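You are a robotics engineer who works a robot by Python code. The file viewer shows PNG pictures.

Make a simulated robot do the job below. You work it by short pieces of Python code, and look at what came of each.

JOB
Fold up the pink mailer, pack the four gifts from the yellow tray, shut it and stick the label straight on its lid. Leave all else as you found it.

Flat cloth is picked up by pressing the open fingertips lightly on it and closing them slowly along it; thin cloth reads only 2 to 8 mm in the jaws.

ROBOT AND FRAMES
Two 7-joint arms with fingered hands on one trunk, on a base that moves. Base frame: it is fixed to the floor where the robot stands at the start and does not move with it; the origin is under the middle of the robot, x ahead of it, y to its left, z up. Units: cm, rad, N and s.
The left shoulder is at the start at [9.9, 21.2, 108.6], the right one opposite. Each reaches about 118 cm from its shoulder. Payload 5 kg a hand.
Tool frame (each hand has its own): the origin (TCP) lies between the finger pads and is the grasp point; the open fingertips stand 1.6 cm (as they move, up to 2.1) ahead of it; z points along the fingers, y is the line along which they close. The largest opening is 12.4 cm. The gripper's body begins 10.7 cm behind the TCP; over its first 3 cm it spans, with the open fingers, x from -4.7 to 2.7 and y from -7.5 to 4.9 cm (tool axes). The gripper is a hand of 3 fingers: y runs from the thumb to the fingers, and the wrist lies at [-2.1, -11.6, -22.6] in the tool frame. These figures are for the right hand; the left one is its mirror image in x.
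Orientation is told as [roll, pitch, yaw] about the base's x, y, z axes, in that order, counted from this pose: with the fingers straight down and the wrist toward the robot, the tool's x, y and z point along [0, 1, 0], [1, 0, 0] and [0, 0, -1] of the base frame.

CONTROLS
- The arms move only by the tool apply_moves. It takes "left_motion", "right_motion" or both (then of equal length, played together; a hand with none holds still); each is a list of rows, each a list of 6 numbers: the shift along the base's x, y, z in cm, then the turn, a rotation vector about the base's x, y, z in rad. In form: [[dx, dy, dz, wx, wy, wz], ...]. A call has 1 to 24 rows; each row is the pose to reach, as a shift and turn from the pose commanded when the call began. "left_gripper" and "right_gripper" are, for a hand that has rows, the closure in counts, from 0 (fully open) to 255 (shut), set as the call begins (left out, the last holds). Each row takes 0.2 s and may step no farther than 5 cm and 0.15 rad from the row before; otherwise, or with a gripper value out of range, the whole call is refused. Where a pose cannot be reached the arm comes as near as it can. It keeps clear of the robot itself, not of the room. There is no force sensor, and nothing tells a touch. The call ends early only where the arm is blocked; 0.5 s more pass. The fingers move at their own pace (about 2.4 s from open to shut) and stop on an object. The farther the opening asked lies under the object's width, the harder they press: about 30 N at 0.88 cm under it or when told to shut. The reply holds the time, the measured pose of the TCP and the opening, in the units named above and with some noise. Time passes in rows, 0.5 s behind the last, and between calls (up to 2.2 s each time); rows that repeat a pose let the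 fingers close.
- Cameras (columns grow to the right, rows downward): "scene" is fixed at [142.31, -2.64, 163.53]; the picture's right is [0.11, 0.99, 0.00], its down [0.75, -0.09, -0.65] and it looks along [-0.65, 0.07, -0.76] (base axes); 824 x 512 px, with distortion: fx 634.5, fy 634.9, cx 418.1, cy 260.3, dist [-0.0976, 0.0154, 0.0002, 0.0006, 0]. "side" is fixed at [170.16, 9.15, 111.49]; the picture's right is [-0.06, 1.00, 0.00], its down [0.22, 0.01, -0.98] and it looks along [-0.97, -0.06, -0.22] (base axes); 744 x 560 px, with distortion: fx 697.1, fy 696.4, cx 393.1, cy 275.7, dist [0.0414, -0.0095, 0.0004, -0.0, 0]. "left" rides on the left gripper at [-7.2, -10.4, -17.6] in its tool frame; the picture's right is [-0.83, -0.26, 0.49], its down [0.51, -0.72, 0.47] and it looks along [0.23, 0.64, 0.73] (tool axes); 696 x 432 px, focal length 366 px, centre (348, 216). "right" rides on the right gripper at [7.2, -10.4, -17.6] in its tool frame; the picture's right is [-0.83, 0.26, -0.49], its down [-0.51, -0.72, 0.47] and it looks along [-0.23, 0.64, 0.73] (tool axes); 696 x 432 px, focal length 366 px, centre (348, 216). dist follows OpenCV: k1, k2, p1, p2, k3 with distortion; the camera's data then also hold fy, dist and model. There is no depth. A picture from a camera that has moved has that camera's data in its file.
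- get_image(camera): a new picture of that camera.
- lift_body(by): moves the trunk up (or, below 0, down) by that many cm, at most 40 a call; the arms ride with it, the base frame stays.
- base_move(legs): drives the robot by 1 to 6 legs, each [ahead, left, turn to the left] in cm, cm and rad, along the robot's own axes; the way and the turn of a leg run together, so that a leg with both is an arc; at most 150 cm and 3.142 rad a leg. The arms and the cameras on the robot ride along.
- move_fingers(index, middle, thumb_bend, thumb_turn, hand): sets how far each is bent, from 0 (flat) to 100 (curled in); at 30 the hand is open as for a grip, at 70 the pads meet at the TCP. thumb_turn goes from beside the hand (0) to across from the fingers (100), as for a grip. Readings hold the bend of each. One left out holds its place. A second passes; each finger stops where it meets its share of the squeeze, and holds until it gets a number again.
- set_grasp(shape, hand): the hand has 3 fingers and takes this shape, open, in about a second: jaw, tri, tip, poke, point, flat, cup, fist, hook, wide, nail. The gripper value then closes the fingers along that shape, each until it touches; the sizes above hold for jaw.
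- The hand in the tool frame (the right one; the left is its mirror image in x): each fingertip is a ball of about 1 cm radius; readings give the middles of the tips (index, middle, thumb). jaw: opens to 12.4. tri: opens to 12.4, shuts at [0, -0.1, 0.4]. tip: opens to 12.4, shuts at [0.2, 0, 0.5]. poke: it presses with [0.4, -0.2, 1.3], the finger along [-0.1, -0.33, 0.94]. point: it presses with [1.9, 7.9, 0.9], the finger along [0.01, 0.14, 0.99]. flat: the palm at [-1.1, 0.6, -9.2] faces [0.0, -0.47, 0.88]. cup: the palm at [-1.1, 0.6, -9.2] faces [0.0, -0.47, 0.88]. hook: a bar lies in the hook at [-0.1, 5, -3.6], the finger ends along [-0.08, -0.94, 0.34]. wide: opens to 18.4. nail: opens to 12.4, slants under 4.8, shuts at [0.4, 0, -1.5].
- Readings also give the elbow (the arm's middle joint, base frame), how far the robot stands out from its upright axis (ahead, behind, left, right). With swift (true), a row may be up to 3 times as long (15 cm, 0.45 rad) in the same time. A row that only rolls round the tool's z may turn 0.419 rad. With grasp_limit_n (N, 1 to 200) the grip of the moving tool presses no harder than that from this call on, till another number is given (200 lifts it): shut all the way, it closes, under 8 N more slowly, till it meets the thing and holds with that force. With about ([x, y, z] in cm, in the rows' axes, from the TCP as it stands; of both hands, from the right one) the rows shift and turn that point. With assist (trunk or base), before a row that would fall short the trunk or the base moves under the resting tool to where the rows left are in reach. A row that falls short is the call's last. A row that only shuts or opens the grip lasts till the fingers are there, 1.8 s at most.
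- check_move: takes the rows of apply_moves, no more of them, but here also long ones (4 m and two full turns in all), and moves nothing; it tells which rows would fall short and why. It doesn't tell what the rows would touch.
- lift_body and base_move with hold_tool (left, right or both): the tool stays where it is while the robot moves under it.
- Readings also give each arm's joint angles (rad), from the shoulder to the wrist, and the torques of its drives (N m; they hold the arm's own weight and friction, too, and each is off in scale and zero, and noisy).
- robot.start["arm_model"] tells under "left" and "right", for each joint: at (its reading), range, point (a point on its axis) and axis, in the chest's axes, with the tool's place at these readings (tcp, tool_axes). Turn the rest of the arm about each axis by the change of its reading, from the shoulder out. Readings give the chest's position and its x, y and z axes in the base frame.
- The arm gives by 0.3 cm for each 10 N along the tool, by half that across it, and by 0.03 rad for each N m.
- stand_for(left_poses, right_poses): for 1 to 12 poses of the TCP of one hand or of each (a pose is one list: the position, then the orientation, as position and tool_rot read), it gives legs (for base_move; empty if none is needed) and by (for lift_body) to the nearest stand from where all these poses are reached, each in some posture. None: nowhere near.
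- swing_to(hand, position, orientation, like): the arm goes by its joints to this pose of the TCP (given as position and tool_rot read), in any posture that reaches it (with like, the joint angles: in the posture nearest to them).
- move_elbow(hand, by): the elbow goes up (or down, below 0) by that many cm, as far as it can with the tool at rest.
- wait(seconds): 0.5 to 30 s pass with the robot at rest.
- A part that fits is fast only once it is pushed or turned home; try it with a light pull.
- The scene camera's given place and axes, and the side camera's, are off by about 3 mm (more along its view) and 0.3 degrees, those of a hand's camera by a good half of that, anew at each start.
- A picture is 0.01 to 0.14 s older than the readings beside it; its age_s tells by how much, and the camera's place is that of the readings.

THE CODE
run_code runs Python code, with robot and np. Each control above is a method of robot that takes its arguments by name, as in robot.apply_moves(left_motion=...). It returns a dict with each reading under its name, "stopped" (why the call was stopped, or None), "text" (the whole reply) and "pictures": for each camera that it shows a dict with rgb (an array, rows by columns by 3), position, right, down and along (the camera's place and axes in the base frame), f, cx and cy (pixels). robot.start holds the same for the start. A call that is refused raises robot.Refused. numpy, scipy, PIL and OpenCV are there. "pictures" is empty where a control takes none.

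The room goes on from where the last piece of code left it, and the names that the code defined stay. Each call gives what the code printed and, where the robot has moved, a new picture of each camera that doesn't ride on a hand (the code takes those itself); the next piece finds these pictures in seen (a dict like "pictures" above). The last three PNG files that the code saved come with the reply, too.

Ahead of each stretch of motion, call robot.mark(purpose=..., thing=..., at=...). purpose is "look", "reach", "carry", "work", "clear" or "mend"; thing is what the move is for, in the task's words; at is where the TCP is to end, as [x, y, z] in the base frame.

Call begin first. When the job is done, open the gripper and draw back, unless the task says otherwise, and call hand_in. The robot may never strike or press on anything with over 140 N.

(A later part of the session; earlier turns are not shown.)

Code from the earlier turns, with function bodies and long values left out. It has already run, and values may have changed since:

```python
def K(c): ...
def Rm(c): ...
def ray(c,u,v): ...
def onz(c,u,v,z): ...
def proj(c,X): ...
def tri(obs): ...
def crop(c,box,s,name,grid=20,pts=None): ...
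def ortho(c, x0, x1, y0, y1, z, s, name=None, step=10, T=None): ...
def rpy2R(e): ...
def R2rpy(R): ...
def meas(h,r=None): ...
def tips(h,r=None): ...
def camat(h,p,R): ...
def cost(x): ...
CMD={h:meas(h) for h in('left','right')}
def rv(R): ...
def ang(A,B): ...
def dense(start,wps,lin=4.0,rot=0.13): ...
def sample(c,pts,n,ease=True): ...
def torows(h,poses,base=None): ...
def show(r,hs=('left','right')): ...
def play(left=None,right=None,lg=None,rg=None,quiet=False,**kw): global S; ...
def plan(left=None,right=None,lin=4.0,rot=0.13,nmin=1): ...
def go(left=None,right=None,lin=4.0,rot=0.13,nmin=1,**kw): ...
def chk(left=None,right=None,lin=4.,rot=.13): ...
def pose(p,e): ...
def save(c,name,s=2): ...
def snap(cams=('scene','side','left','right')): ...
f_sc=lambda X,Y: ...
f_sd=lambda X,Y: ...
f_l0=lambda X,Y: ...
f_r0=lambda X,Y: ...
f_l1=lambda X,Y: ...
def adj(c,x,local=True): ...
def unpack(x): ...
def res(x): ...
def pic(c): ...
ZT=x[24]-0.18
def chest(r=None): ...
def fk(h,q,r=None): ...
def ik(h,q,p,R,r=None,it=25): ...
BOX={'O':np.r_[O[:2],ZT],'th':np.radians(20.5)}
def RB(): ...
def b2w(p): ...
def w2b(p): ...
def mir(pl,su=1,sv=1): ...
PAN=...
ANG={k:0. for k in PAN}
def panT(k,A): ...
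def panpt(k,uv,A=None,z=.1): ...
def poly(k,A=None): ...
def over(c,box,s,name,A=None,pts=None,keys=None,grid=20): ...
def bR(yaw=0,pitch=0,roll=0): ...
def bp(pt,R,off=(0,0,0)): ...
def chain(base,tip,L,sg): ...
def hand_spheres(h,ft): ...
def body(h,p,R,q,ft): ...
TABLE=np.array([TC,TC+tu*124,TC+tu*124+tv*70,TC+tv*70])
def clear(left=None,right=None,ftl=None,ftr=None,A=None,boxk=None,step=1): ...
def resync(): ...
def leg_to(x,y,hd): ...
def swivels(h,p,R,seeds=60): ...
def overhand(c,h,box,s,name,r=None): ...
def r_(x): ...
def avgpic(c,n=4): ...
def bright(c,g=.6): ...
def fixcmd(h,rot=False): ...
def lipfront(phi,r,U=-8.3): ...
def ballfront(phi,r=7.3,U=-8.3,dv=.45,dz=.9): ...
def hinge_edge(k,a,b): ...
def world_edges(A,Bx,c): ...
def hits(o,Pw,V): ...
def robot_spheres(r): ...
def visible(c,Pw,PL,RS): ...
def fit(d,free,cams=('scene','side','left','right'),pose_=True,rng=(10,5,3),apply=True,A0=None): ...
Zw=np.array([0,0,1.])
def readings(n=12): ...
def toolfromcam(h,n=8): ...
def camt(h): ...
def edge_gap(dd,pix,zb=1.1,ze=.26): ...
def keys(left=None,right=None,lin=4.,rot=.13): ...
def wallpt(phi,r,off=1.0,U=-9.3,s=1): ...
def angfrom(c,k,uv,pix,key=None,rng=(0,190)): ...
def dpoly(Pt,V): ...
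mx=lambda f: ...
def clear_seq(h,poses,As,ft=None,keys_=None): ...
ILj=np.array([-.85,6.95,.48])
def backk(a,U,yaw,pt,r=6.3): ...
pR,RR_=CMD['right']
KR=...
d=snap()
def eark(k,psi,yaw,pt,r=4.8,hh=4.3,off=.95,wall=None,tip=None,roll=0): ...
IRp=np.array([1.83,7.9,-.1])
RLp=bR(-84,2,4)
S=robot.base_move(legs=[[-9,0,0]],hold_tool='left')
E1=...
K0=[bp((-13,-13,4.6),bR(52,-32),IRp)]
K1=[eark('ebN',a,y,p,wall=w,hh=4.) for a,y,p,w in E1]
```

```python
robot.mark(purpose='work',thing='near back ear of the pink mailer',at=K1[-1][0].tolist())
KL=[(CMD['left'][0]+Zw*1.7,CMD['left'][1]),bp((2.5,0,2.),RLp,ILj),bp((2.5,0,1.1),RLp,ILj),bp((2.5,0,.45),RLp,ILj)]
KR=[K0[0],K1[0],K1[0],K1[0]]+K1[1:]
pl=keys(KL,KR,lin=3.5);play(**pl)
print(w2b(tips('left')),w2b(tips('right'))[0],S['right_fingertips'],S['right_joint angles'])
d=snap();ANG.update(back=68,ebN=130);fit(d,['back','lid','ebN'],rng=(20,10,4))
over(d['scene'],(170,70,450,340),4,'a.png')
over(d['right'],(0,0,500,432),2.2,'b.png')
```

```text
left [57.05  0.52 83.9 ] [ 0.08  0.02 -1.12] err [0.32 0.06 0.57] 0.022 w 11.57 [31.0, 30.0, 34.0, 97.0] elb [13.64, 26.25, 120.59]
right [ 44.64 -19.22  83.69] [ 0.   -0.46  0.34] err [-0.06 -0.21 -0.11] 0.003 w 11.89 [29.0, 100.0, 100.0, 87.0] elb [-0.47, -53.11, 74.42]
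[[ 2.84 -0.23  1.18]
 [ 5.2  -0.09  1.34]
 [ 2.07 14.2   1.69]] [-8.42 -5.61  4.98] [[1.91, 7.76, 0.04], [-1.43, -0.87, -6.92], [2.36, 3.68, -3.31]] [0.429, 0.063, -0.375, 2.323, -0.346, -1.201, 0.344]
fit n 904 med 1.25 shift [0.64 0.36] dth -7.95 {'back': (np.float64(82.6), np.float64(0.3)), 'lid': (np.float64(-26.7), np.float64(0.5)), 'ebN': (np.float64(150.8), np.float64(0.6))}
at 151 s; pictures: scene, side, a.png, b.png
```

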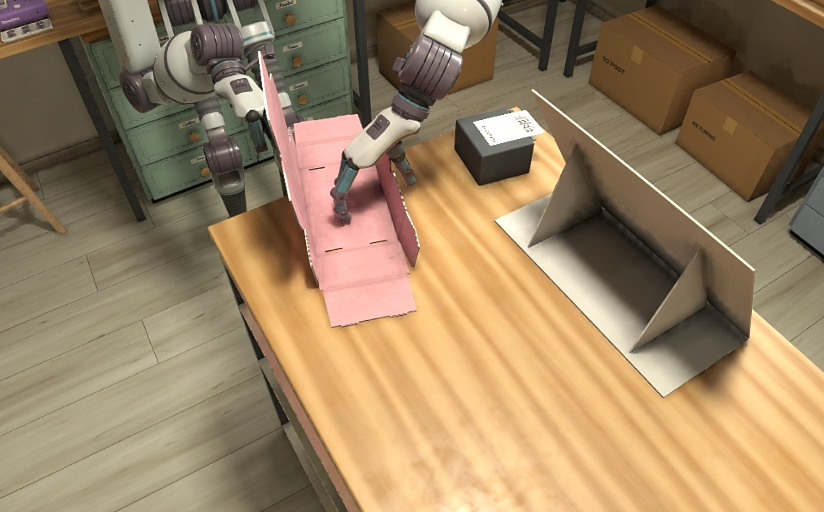

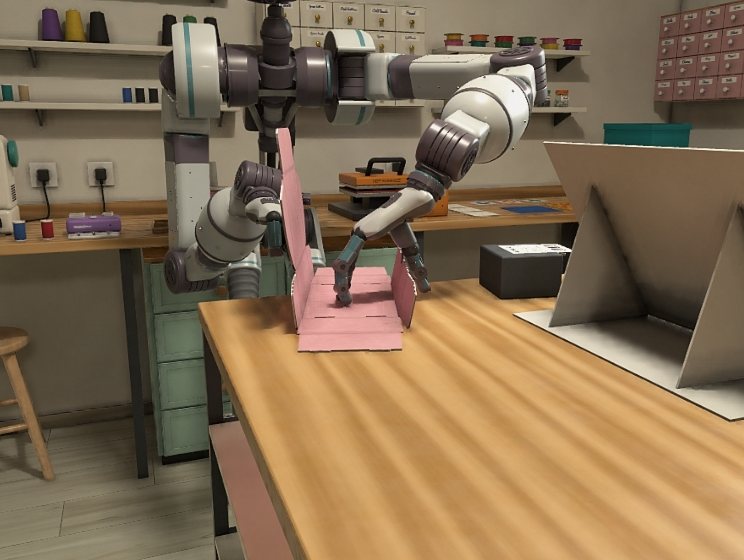

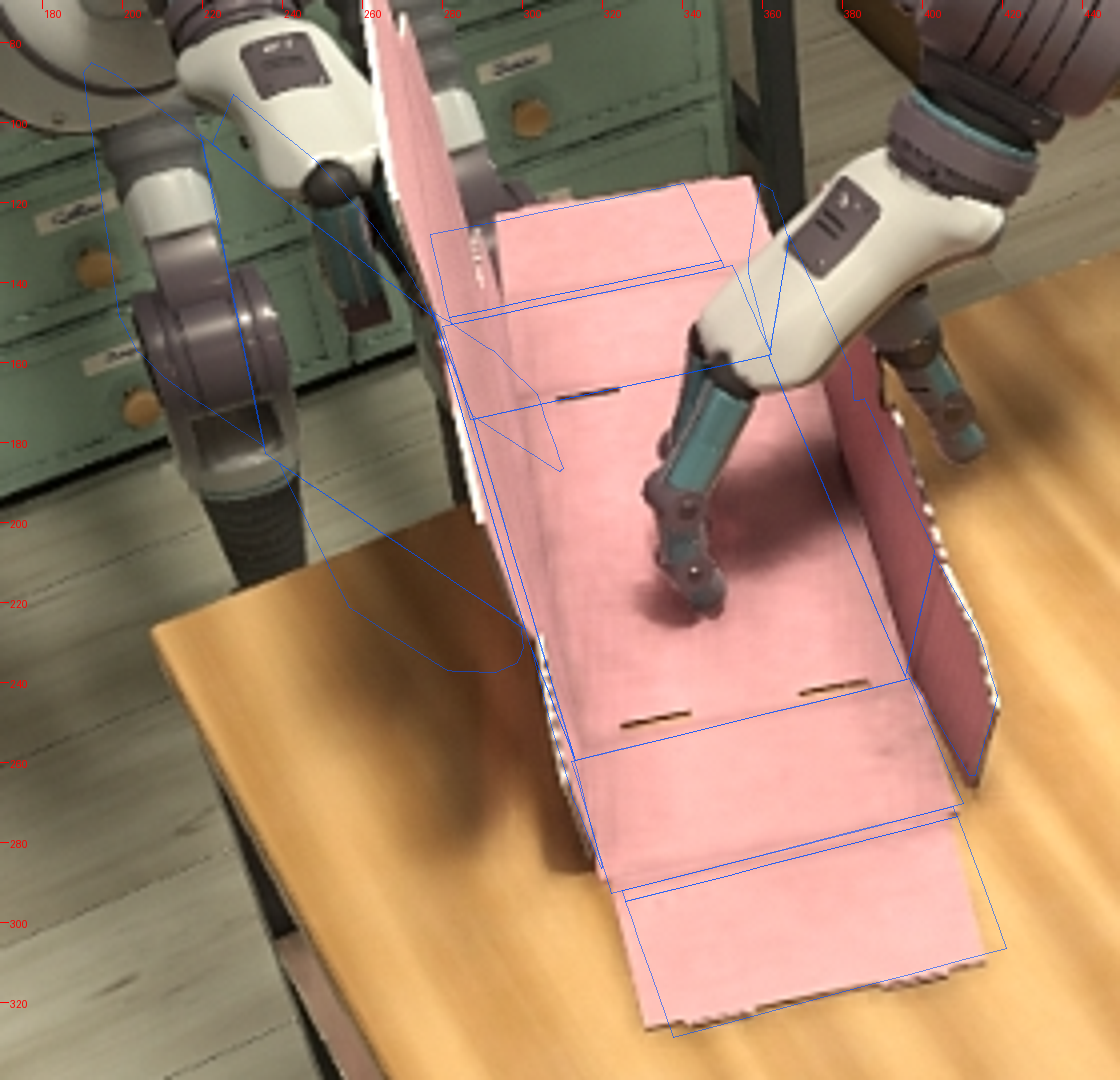

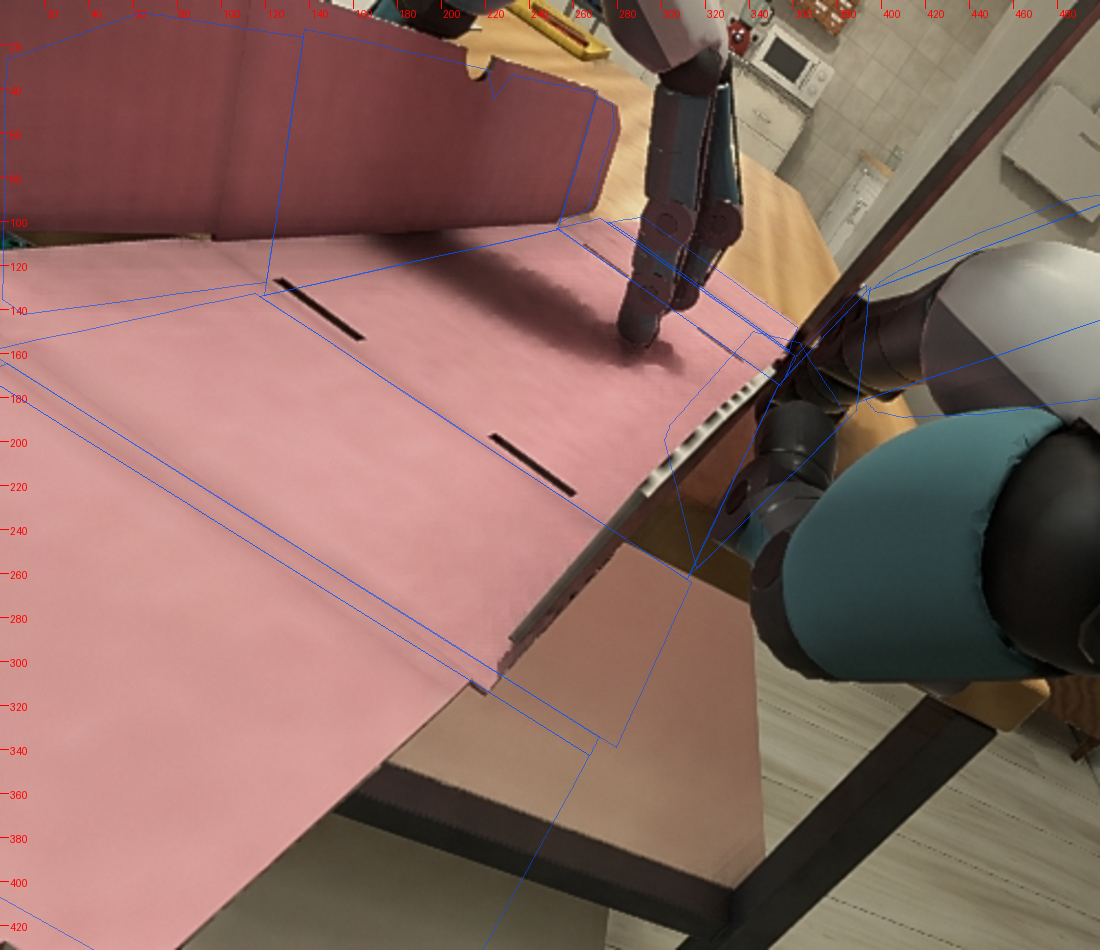

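```python
SL=np.array([[-11,-5.45],[-11,-2.45],[-11,2.4],[-11,5.4],[11,-5.45],[11,-2.45],[11,2.4],[11,5.4]])
def pose_from(c,pairs,z=.18):
    a=np.array([p[0] for p in pairs],float);b=np.array([onz(c,*p[1],ZT+z)[:2] for p in pairs]);am,bm=a.mean(0),b.mean(0)
    H=(a-am).T@(b-bm);th=np.arctan2(H[0,1]-H[1,0],H[0,0]+H[1,1]);Rr=np.array([[np.cos(th),-np.sin(th)],[np.sin(th),np.cos(th)]])
    BOX['th']=th;BOX['O']=np.r_[bm-Rr@am,ZT];print('pose',BOX['O'],np.degrees(th),np.abs(a@Rr.T+BOX['O'][:2]-b).max())
g=lambda X,Y:(X/4+169.5,Y/4+69.5)
pose_from(d['scene'],[(SL[0],g(557,400)),(SL[1],g(620,390)),(SL[4],g(622,725)),(SL[5],g(691,713)),(SL[6],g(799,693)),(SL[7],g(868,682))])
ANG.update(back=80,lid=-2,ebN=5);fit(d,['back','lid','ebN','front'],rng=(10,5,3))
print(w2b(TABLE),w2b(tips('left')),w2b(tips('right'))[0])
over(d['side'],(200,110,470,370),4,'a.png')
```

```text
pose [56.66 -5.2  82.1 ] 6.848978808988868 0.08123462449816543
fit n 1168 med 0.50 shift [0.23 0.05] dth -0.11 {'back': (np.float64(84.6), np.float64(0.2)), 'lid': (np.float64(-7.3), np.float64(0.4)), 'ebN': (np.float64(3.2), np.float64(0.2)), 'front': (np.float64(77.1), np.float64(0.1))}
[[ -0.29 -25.38   0.  ]
 [117.66  12.86   0.  ]
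 [ 96.08  79.45   0.  ]
 [-21.88  41.21   0.  ]] [[ 2.35 -1.4   1.18]
 [ 4.62 -0.74  1.34]
 [-1.62 12.49  1.69]] [-7.43 -9.15  4.98]
at 151 s; pictures: a.png
```

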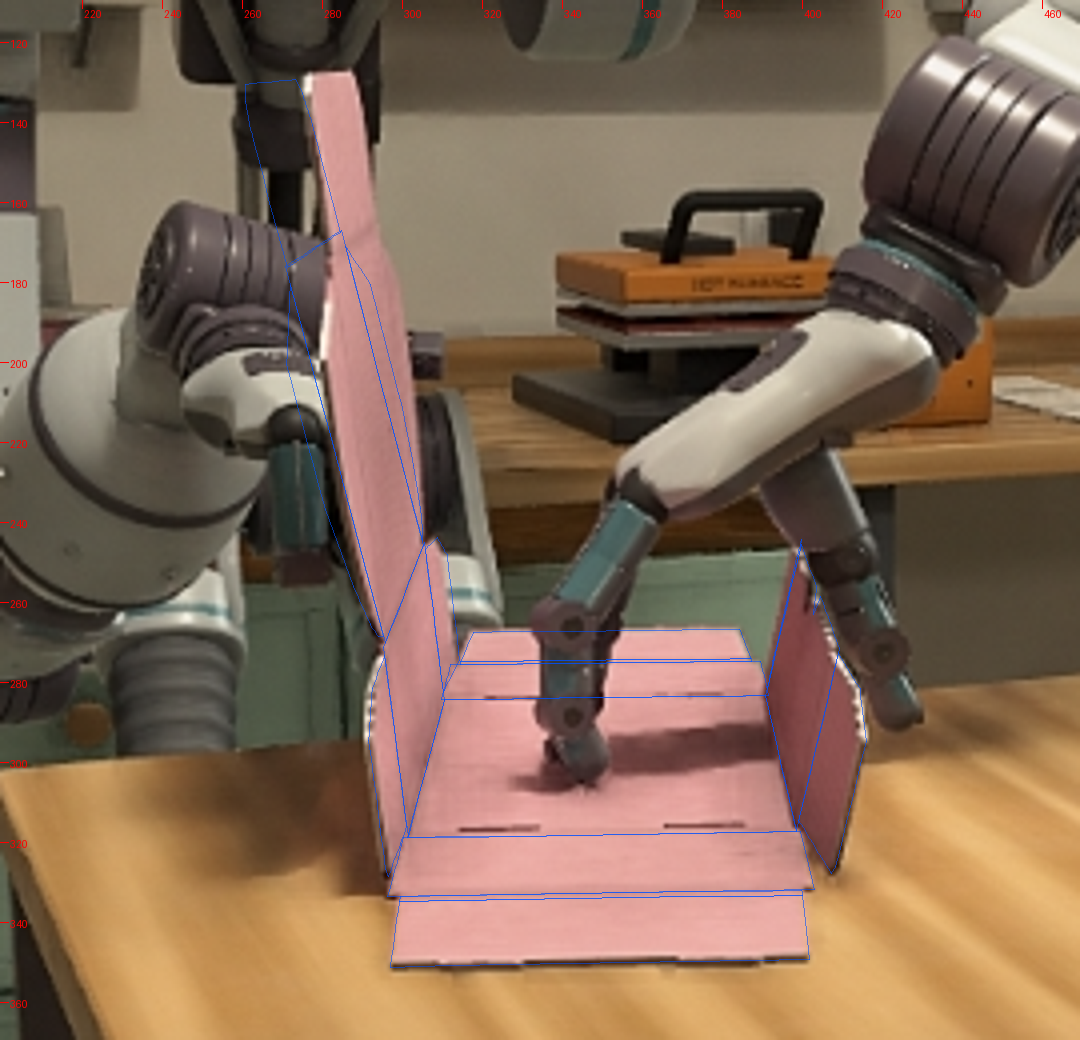

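```python
Uw=RB()[:,0];Vw=RB()[:,1]
ANG.update(back=73,lid=-3,ebN=0)
RLp=bR(-72,0,6);TL=np.array([0,0,.45])
robot.mark(purpose='mend',thing='base of the pink mailer (to hold it down)',at=bp((3.5,.4,.45),RLp,TL)[0].tolist())
WL=[(CMD['left'][0]+Zw*5,CMD['left'][1]),(CMD['left'][0]+Zw*9.3-Vw*1.5,bR(-71,0,5)),bp((3.5,.6,9.6),RLp,TL)]
WR=[(CMD['right'][0]-Vw*4-Uw*2,bR(25,-30)),eark('ebN',-16,40,-36,hh=4.)]
pl=plan(WL,WR,lin=3);clear(**pl,boxk=list(PAN))
play(**pl,lg=70);print(S['left_fingertips'],w2b(tips('left')))
d=snap();fit(d,['back','lid','ebN','front'],rng=(10,5,3))
```

```text
left q [ 2.14  0.57 -1.85  1.45  2.08 -0.79 -0.88] elbow [ 15.79  24.09 124.51]
right q [ 0.25  0.52 -0.31  2.36  0.19 -0.64  0.22] elbow [ -0.27 -75.58  80.8 ]
{'l:table': (2.3, 'index', 0), 'l:base': (2.2, 'index', 0), 'l:front': (1.6, 'thumb', 0), 'l:back': (2.9, 'index', 4), 'l:lid': (2.7, 'index', 4), 'l:ebF': (5.3, 'middle', 4), 'l:outF': (7.0, 'middle', 0), 'l:dustF': (4.5, 'middle', 4), 'r:table': (5.2, 'index', 0), 'r:base': (4.8, 'index', 3), 'r:back': (0.0, 'index', 0), 'r:lid': (0.0, 'index', 0), 'r:ebN': (0.7, 'index', 0), 'r:outN': (3.3, 'index', 4), 'r:brN': (4.7, 'index', 4), 'r:inN': (5.1, 'index', 4), 'r:dustN': (-0.1, 'index', 0), 'L-R': (11.7, 'index', 'index', 0)}
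left [60.8  -4.24 92.55] [ 0.11 -0.01 -1.13] err [ 0.55 -0.1   0.4 ] 0.009 w 8.79 [41.0, 41.0, 42.0, 99.0] elb [16.01, 24.02, 124.37]
right [ 39.68 -23.78  80.58] [-0.   -0.63  0.82] err [ 0.13 -0.31 -0.06] 0.001 w 11.89 [28.0, 100.0, 100.0, 87.0] elb [1.18, -77.11, 81.72]
[[-0.77, 5.47, 0.46], [1.59, 5.5, 0.56], [-0.02, -5.5, 0.27]] [[ 5.02 -5.    9.95]
 [ 7.27 -4.29 10.1 ]
 [ 2.27  5.64 10.14]]
fit n 1253 med 0.47 shift [-0.1   0.06] dth -0.24 {'back': (np.float64(69.3), np.float64(0.2)), 'lid': (np.float64(1.1), np.float64(0.3)), 'ebN': (np.float64(1.7), np.float64(0.4)), 'front': (np.float64(77.4), np.float64(0.3))}
at 153 s; pictures: scene, side
```

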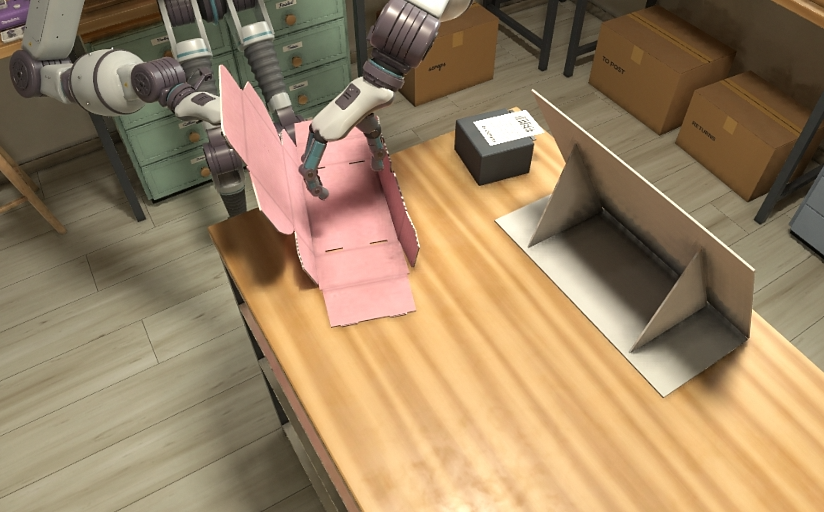

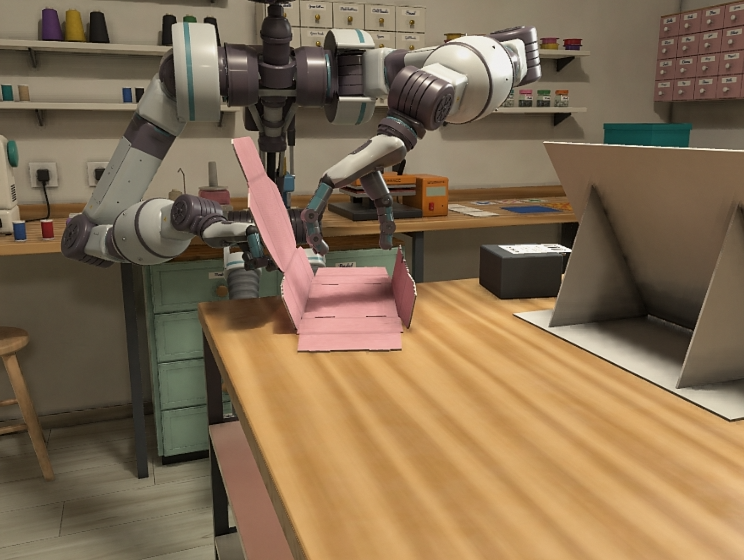

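```python
fixcmd('left',True);fixcmd('right',True)
Uw=RB()[:,0];Vw=RB()[:,1]
RLp=bR(-72,-.5,6)
KL=[bp((3.5,.5,z),RLp,TL) for z in(3,1.4,.45)]
play(**keys(KL,lin=3));print(w2b(tips('left')),S['left_fingertips'],S['left_joint torques'])
E1=[(3,36,-36,72),(22,32,-36,75),(42,28,-36,76),(62,22,-35,76)]
K1=[eark('ebN',a,y,p,wall=w,hh=4.) for a,y,p,w in E1]
robot.mark(purpose='work',thing='near back ear of the pink mailer',at=K1[-1][0].tolist())
play(**keys(right=K1,lin=3))
print(w2b(tips('left')),w2b(tips('right'))[0],S['right_fingertips'])
d=snap();ANG.update(back=76,ebN=55);fit(d,['back','lid','ebN'],rng=(12,6,3))
over(d['side'],(200,110,470,370),4,'a.png')
```

```text
left [60.12 -4.4  83.82] [ 0.11 -0.01 -1.15] err [-0.04 -0.21  0.82] 0.007 w 8.7 [42.0, 41.0, 42.0, 99.0] elb [16.44, 23.69, 119.79]
[[ 4.37 -5.06  1.22]
 [ 6.64 -4.44  1.41]
 [ 1.67  5.73  1.32]] [[-0.77, 5.38, 0.49], [1.59, 5.5, 0.56], [0.0, -5.71, 0.33]] [32.7, -0.2, 12.58, -4.33, 0.04, -0.08, 0.34]
right [ 37.99 -16.1   82.25] [ 0.   -0.61  0.5 ] err [-0.2  -0.06 -0.13] 0.004 w 0.01 [28.0, 100.0, 100.0, 87.0] elb [-7.98, -58.3, 75.06]
[[ 4.36 -5.03  1.26]
 [ 6.48 -4.14  1.49]
 [ 1.86  5.5   1.37]] [-14.72  -4.61   4.59] [[1.98, 7.79, 0.06], [-1.43, -0.87, -6.92], [2.36, 3.68, -3.31]]
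fit n 1122 med 0.51 shift [ 0.19 -0.12] dth 0.24 {'back': (np.float64(77.2), np.float64(0.2)), 'lid': (np.float64(-1.2), np.float64(0.3)), 'ebN': (np.float64(63.0), np.float64(0.7))}
at 156 s; pictures: scene, side, a.png
```

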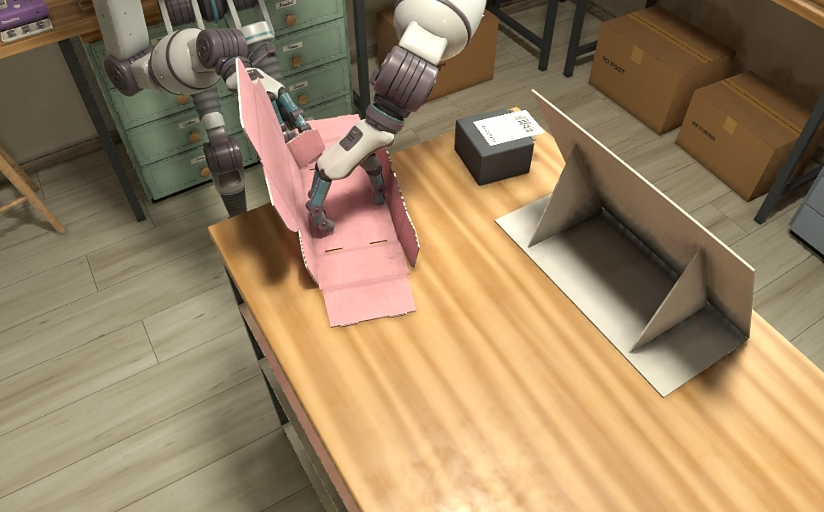

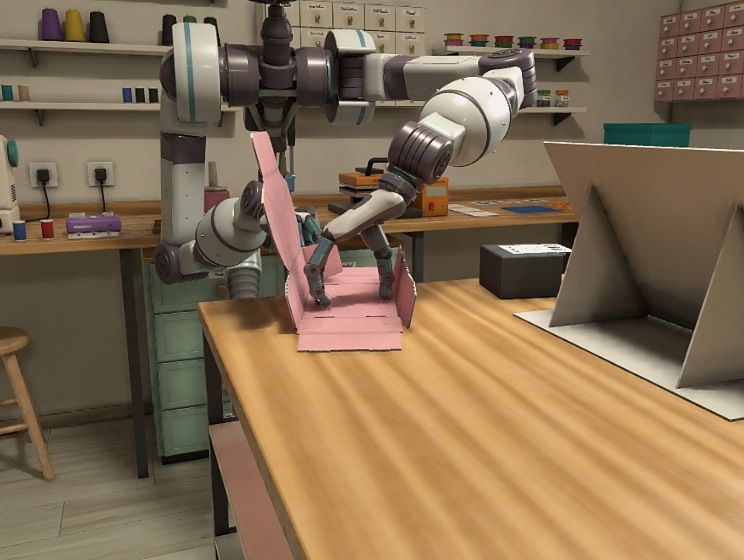

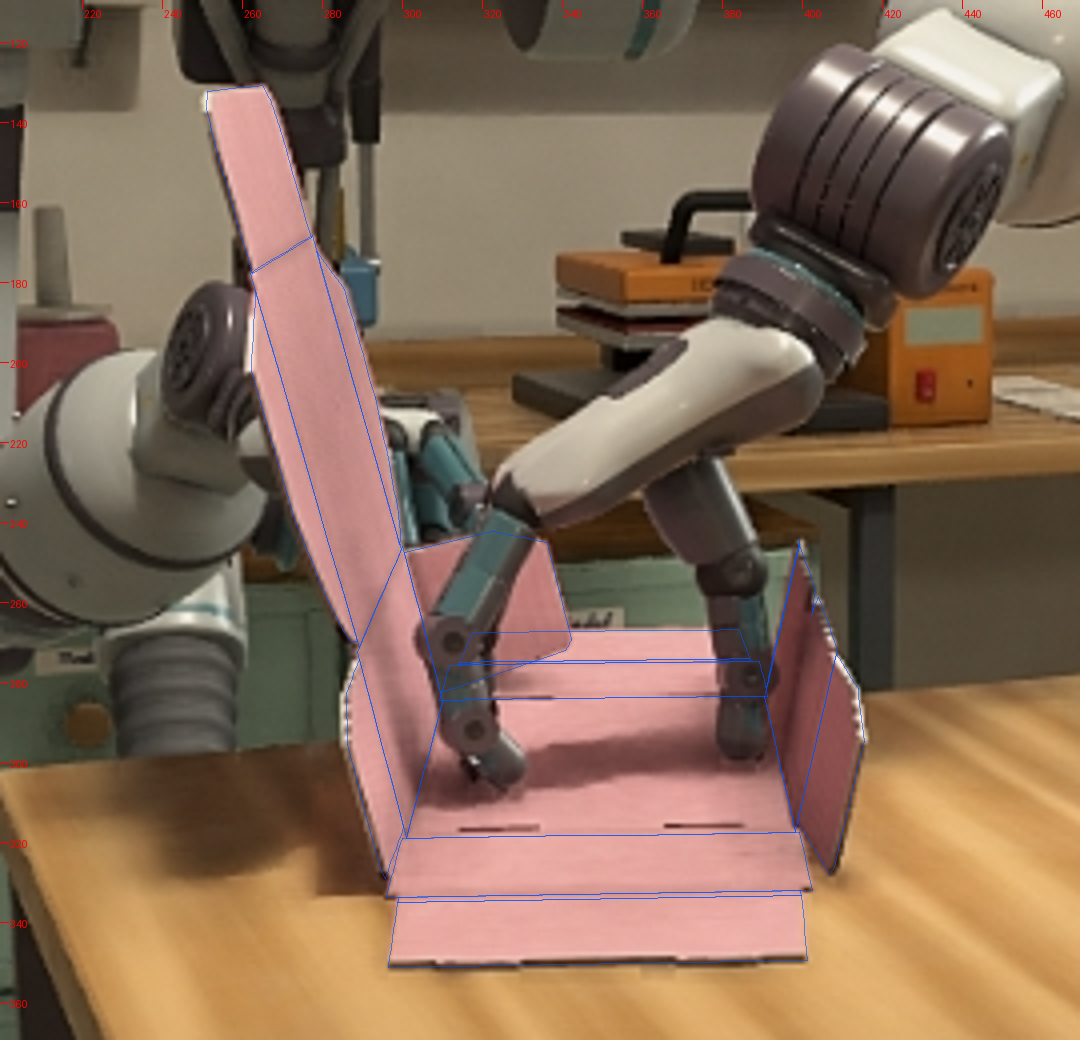

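```python
E1=[(80,17,-34,75),(98,12,-32,72),(114,8,-30,70),(128,5,-28,67),(140,3,-27,65),(146,3,-27,64)]
K1=[eark('ebN',a,y,p,wall=w,hh=4.) for a,y,p,w in E1]
clear_seq('right',K1,[dict(ebN=max(0,min(a,137)),back=w) for a,y,p,w in E1])
robot.mark(purpose='work',thing='near back ear of the pink mailer',at=K1[-1][0].tolist())
play(**keys(right=K1,lin=3))
print(w2b(tips('right'))[0],S['right_fingertips'],S['right_joint angles'])
d=snap();ANG.update(back=66,ebN=135);fit(d,['back','lid','ebN'],rng=(12,6,3))
over(d['side'],(200,110,470,370),4,'a.png')
over(d['left'],(250,0,696,432),2.2,'b.png')
```

```text
{'ebN': 80, 'back': 75} [ 0.3  0.  -0.5  2.3 -0.5 -0.9  0.4]  {'ebN': '-0.0 index14'}
{'ebN': 98, 'back': 72} [ 0.3 -0.1 -0.5  2.3 -0.6 -1.   0.4]  {'ebN': '0.0 index14'}
{'ebN': 114, 'back': 70} [ 0.3 -0.1 -0.5  2.3 -0.7 -1.1  0.4]  {'ebN': '0.0 index14'}
{'ebN': 128, 'back': 67} [ 0.4 -0.2 -0.5  2.3 -0.7 -1.1  0.4]  {'ebN': '0.0 index14', 'dustN': '1.5 middle18'}
{'ebN': 137, 'back': 65} [ 0.4 -0.2 -0.4  2.2 -0.7 -1.2  0.4]  {'ebN': '-0.2 index14', 'dustN': '0.9 middle18'}
{'ebN': 137, 'back': 64} [ 0.4 -0.2 -0.4  2.2 -0.7 -1.2  0.4]  {'back': '1.3 middle19', 'ebN': '-0.7 index14', 'dustN': '0.5 middle18'}
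right [ 43.05 -14.87  83.57] [ 0.01 -0.47  0.17] err [-0.2   0.19 -0.07] 0.010 w 0.01 [28.0, 100.0, 100.0, 87.0] elb [2.35, -51.35, 74.41]
[-8.14 -5.65  4.99] [[1.98, 7.79, 0.06], [-1.43, -0.87, -6.92], [2.36, 3.68, -3.31]] [0.508, 0.063, -0.585, 2.248, -0.651, -1.332, 0.632]
fit n 1073 med 0.48 shift [-0.09  0.06] dth -0.24 {'back': (np.float64(62.5), np.float64(0.2)), 'lid': (np.float64(0.9), np.float64(0.3)), 'ebN': (np.float64(143.0), np.float64(0.6))}
at 158 s; pictures: scene, side, a.png, b.png
```

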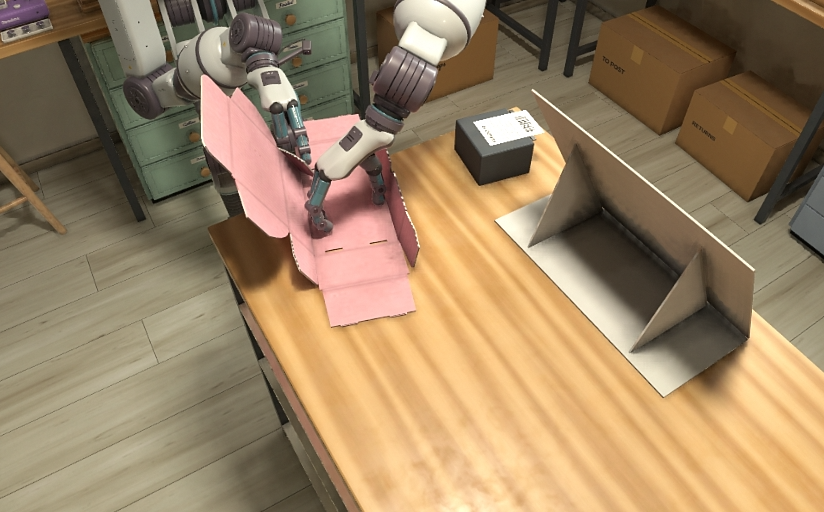

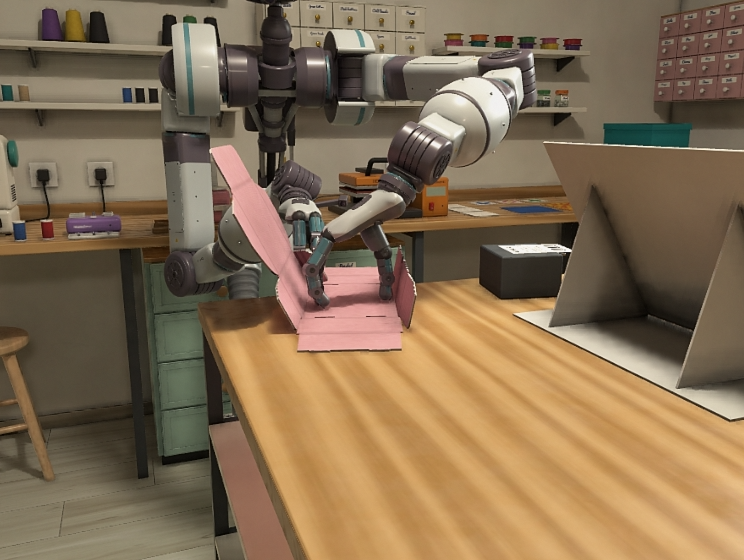

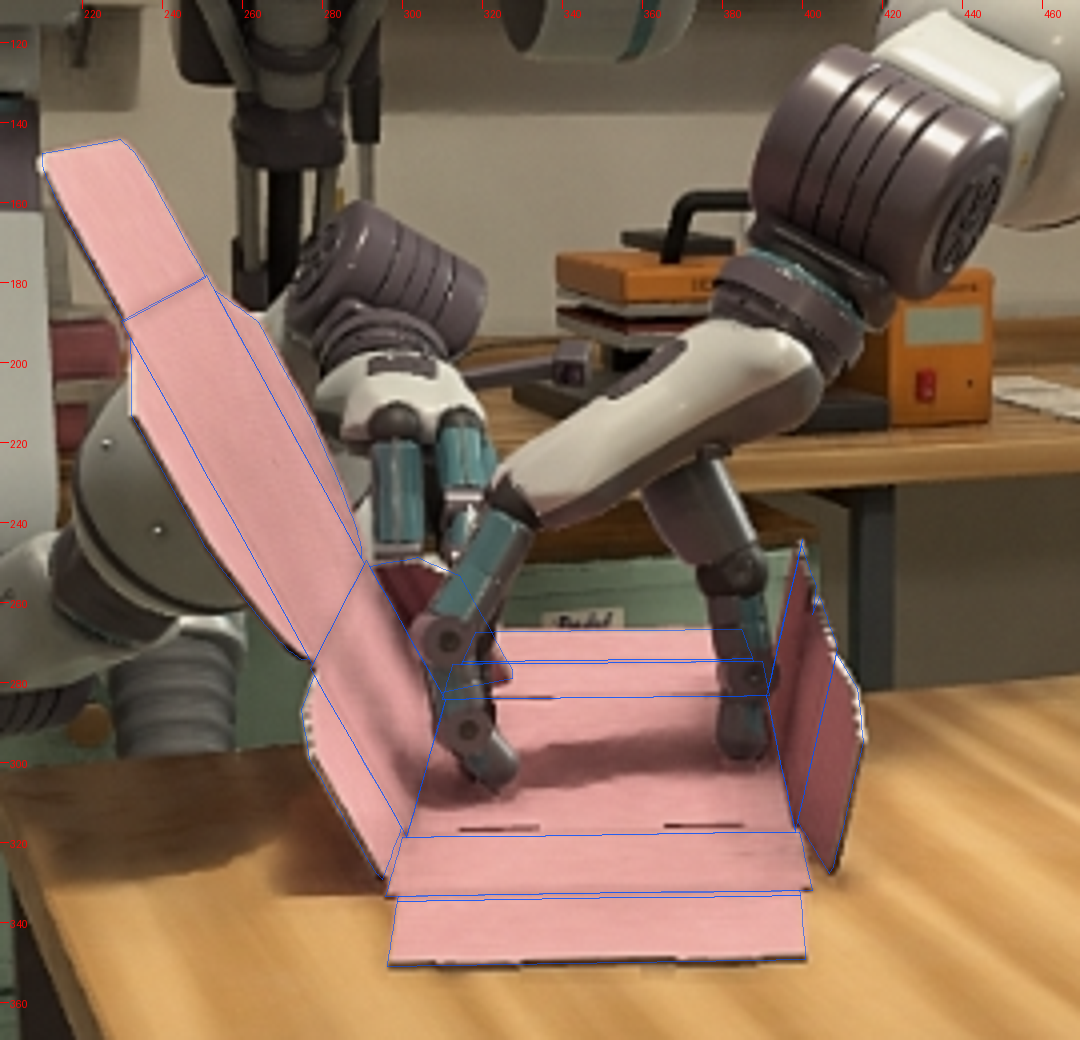

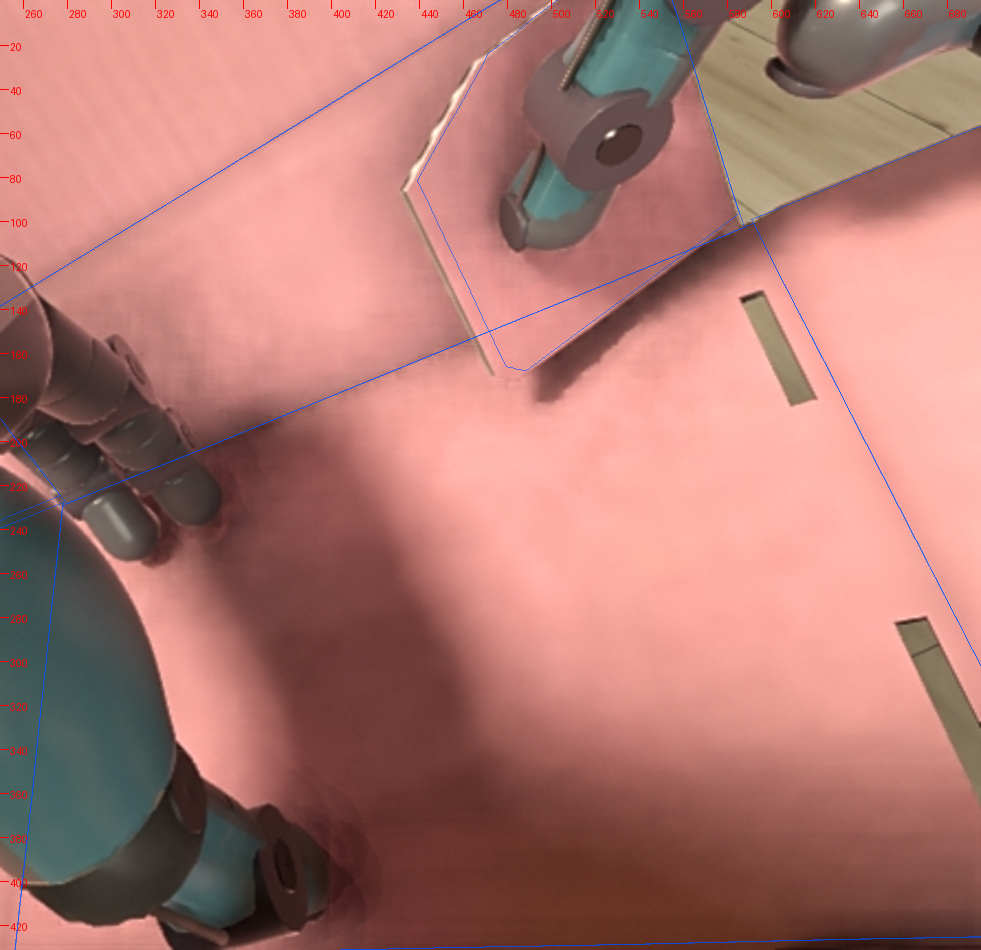

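```python
K1=[eark('ebN',a,y,p,wall=w,hh=3.7) for a,y,p,w in[(153,0,-27,62),(161,-2,-27,61)]]
play(**keys(right=K1,lin=3),quiet=True)
d=snap(('side','left'));fit(d,['back','lid','ebN'],rng=(12,6,3),A0={**ANG,'ebN':156,'back':61},pose_=False)
ANG.update(back=69,ebN=80)
KB=[eark('ebN',a,y,p,wall=w,hh=4.) for a,y,p,w in[(135,3,-27,65),(108,6,-29,68),(82,8,-31,69),(62,8,-32,69)]]
KB+=[bp((-19,2,7.5),bR(4,-33),IRp),bp((-18.5,9.5,9.3),bR(-2,-34),IRp),bp((-16.8,11.2,7),bR(-4,-35),IRp),eark('efN',-20,-4,-36,hh=4.)]
clear_seq('right',KB,[dict(ebN=a) for a in(135,108,82,80,80,80,80,80)])
E1=[(-2,-4,-36,78),(20,-4,-36,82),(42,-3,-36,84),(62,-2,-35,84),(80,0,-34,81),(98,2,-33,78),(114,4,-32,75),(128,6,-31,73),(140,8,-30,71),(151,10,-30,70),(160,11,-30,69)]
K2=[eark('efN',a,y,p,wall=w,hh=3.8) for a,y,p,w in E1]
clear_seq('right',K2,[dict(efN=max(0,min(a,156)),front=w) for a,y,p,w in E1])
clear(**keys(right=KB+K2));chk(right=KB+K2)
```

```text
fit n 487 med 0.49 shift [0. 0.] dth 0.00 {'back': (np.float64(57.0), np.float64(0.4)), 'lid': (np.float64(1.4), np.float64(0.5)), 'ebN': (np.float64(156.4), np.float64(1.0))}
{'ebN': 135} [ 0.5  0.1 -0.6  2.2 -0.7 -1.4  0.7]  {'ebN': '-0.3 index14', 'dustN': '0.7 middle17'}
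{'ebN': 108} [ 0.5  0.1 -0.7  2.3 -0.7 -1.3  0.7]  {'ebN': '-0.0 index14'}
{'ebN': 82} [ 0.5  0.2 -0.7  2.3 -0.7 -1.3  0.7]  {'ebN': '0.1 index14'}
{'ebN': 80} [ 0.4  0.2 -0.7  2.3 -0.7 -1.3  0.7]  {'ebN': '1.5 index14'}
{'ebN': 80} [ 0.4 -0.  -0.9  2.3 -1.  -1.4  0.8]  {}
{'ebN': 80} [ 0.5 -0.2 -0.9  2.  -1.2 -1.4  0.8]  {}
{'ebN': 80} [ 0.5 -0.2 -0.9  1.9 -1.2 -1.4  0.9]  {'efN': '1.0 index14'}
{'ebN': 80} [ 0.5 -0.2 -0.9  1.9 -1.2 -1.4  1. ]  {'efN': '0.4 index7'}
{'efN': 0, 'front': 78} [ 0.5 -0.1 -0.9  1.9 -1.2 -1.4  1. ]  {'efN': '-0.4 index8', 'inN': '1.4 middle24'}
{'efN': 20, 'front': 82} [ 0.5 -0.1 -0.9  2.  -1.2 -1.4  1. ]  {'efN': '-0.0 index14'}
{'efN': 42, 'front': 84} [ 0.5 -0.1 -0.9  2.  -1.2 -1.4  1. ]  {'efN': '-0.0 index14'}
{'efN': 62, 'front': 84} [ 0.5 -0.  -0.9  2.1 -1.1 -1.4  0.9]  {'efN': '0.0 index14'}
{'efN': 80, 'front': 81} [ 0.5 -0.  -0.8  2.1 -1.  -1.3  0.9]  {'efN': '0.0 index14'}
{'efN': 98, 'front': 78} [ 0.5 -0.  -0.8  2.1 -0.9 -1.3  0.8]  {'efN': '0.0 index14'}
{'efN': 114, 'front': 75} [ 0.6 -0.  -0.8  2.1 -0.9 -1.3  0.8]  {'efN': '0.0 index14'}
{'efN': 128, 'front': 73} [ 0.6  0.  -0.8  2.1 -0.8 -1.3  0.8]  {'efN': '0.0 index14'}
{'efN': 140, 'front': 71} [ 0.6  0.  -0.7  2.1 -0.7 -1.3  0.7]  {'efN': '0.0 index14'}
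{'efN': 151, 'front': 70} [ 0.6  0.  -0.7  2.1 -0.7 -1.3  0.7]  {'efN': '0.0 index14'}
{'efN': 156, 'front': 69} [ 0.6  0.  -0.7  2.1 -0.7 -1.3  0.7]  {'efN': '-0.3 index14'}
right q [ 0.62  0.   -0.71  2.06 -0.68 -1.24  0.69] elbow [  5.8  -46.54  75.23]
{'r:table': (3.3, 'index', 22), 'L-R': (5.9, 'thumb', 'index', 22)}
13 rows: every row is in reach
right fingertips at the last pose, as now bent (base frame): [[48.8, 0.5, 86.5], [39.3, -5.8, 88.1], [43.7, -0.6, 87.3]]
at 159 s; pictures: scene, side
```

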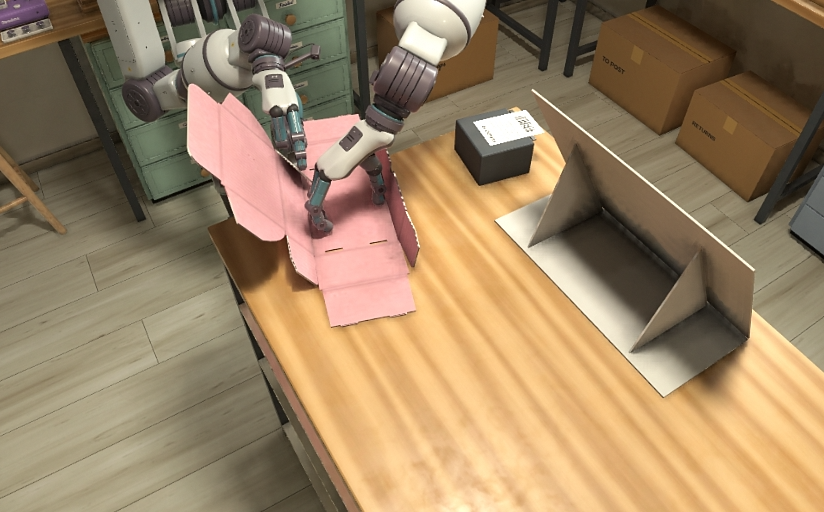

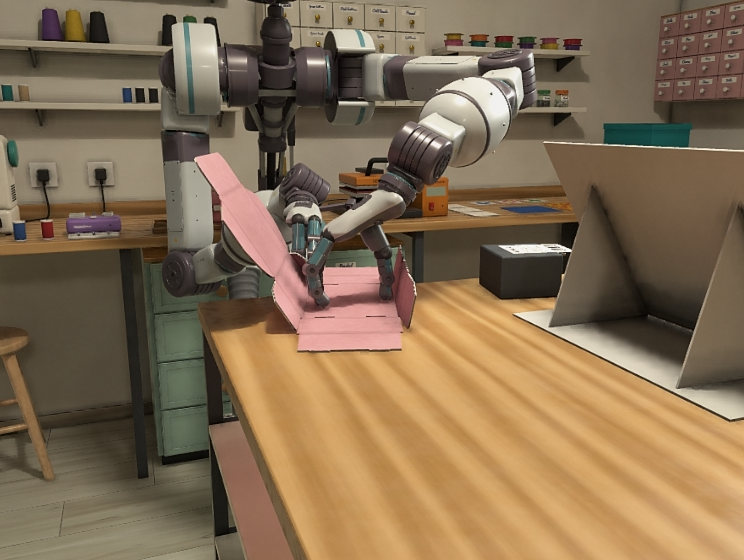

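```python
robot.mark(purpose='reach',thing='near front ear of the pink mailer',at=KB[-1][0].tolist())
play(**keys(right=KB,lin=4))
d=snap();fit(d,['back','lid','ebN','front'],rng=(14,6,3))
robot.mark(purpose='work',thing='near front ear of the pink mailer',at=K2[-2][0].tolist())
K2=[eark('efN',a,y,p,wall=w,hh=3.6) for a,y,p,w in E1[:-1]]+[eark('efN',156,10,-30,wall=69,hh=3.6)]
play(**keys(right=K2,lin=3))
print(w2b(tips('right'))[0],S['right_fingertips'],S['right_joint angles'])
d=snap();ANG.update(front=69,efN=152);fit(d,['front','efN'],rng=(14,6,3))
over(d['side'],(200,110,470,370),4,'a.png')
over(d['left'],(250,0,696,432),2.2,'b.png')
```

```text
right [33.74  1.7  80.74] [-0.   -0.64  0.05] err [-0.25 -0.01 -0.08] 0.007 w 0.0 [28.0, 100.0, 100.0, 87.0] elb [12.93, -43.29, 77.2]
fit n 911 med 0.46 shift [0.16 0.02] dth -0.00 {'back': (np.float64(56.4), np.float64(0.3)), 'lid': (np.float64(16.0), np.float64(0.4)), 'ebN': (np.float64(81.1), np.float64(0.5)), 'front': (np.float64(76.9), np.float64(0.2))}
right [42.91 -3.52 82.6 ] [ 0.01 -0.53  0.28] err [-0.15  0.07  0.06] 0.009 w 0.0 [28.0, 100.0, 100.0, 87.0] elb [20.03, -52.47, 79.69]
[-7.56  6.22  4.49] [[1.96, 7.83, -0.02], [-1.43, -0.87, -6.92], [2.36, 3.68, -3.31]] [0.894, 0.236, -1.005, 2.054, -0.564, -1.482, 1.033]
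fit n 895 med 0.50 shift [-0.01 -0.04] dth 0.11 {'front': (np.float64(65.6), np.float64(0.2)), 'efN': (np.float64(152.2), np.float64(0.7))}
at 165 s; pictures: scene, side, a.png, b.png
```

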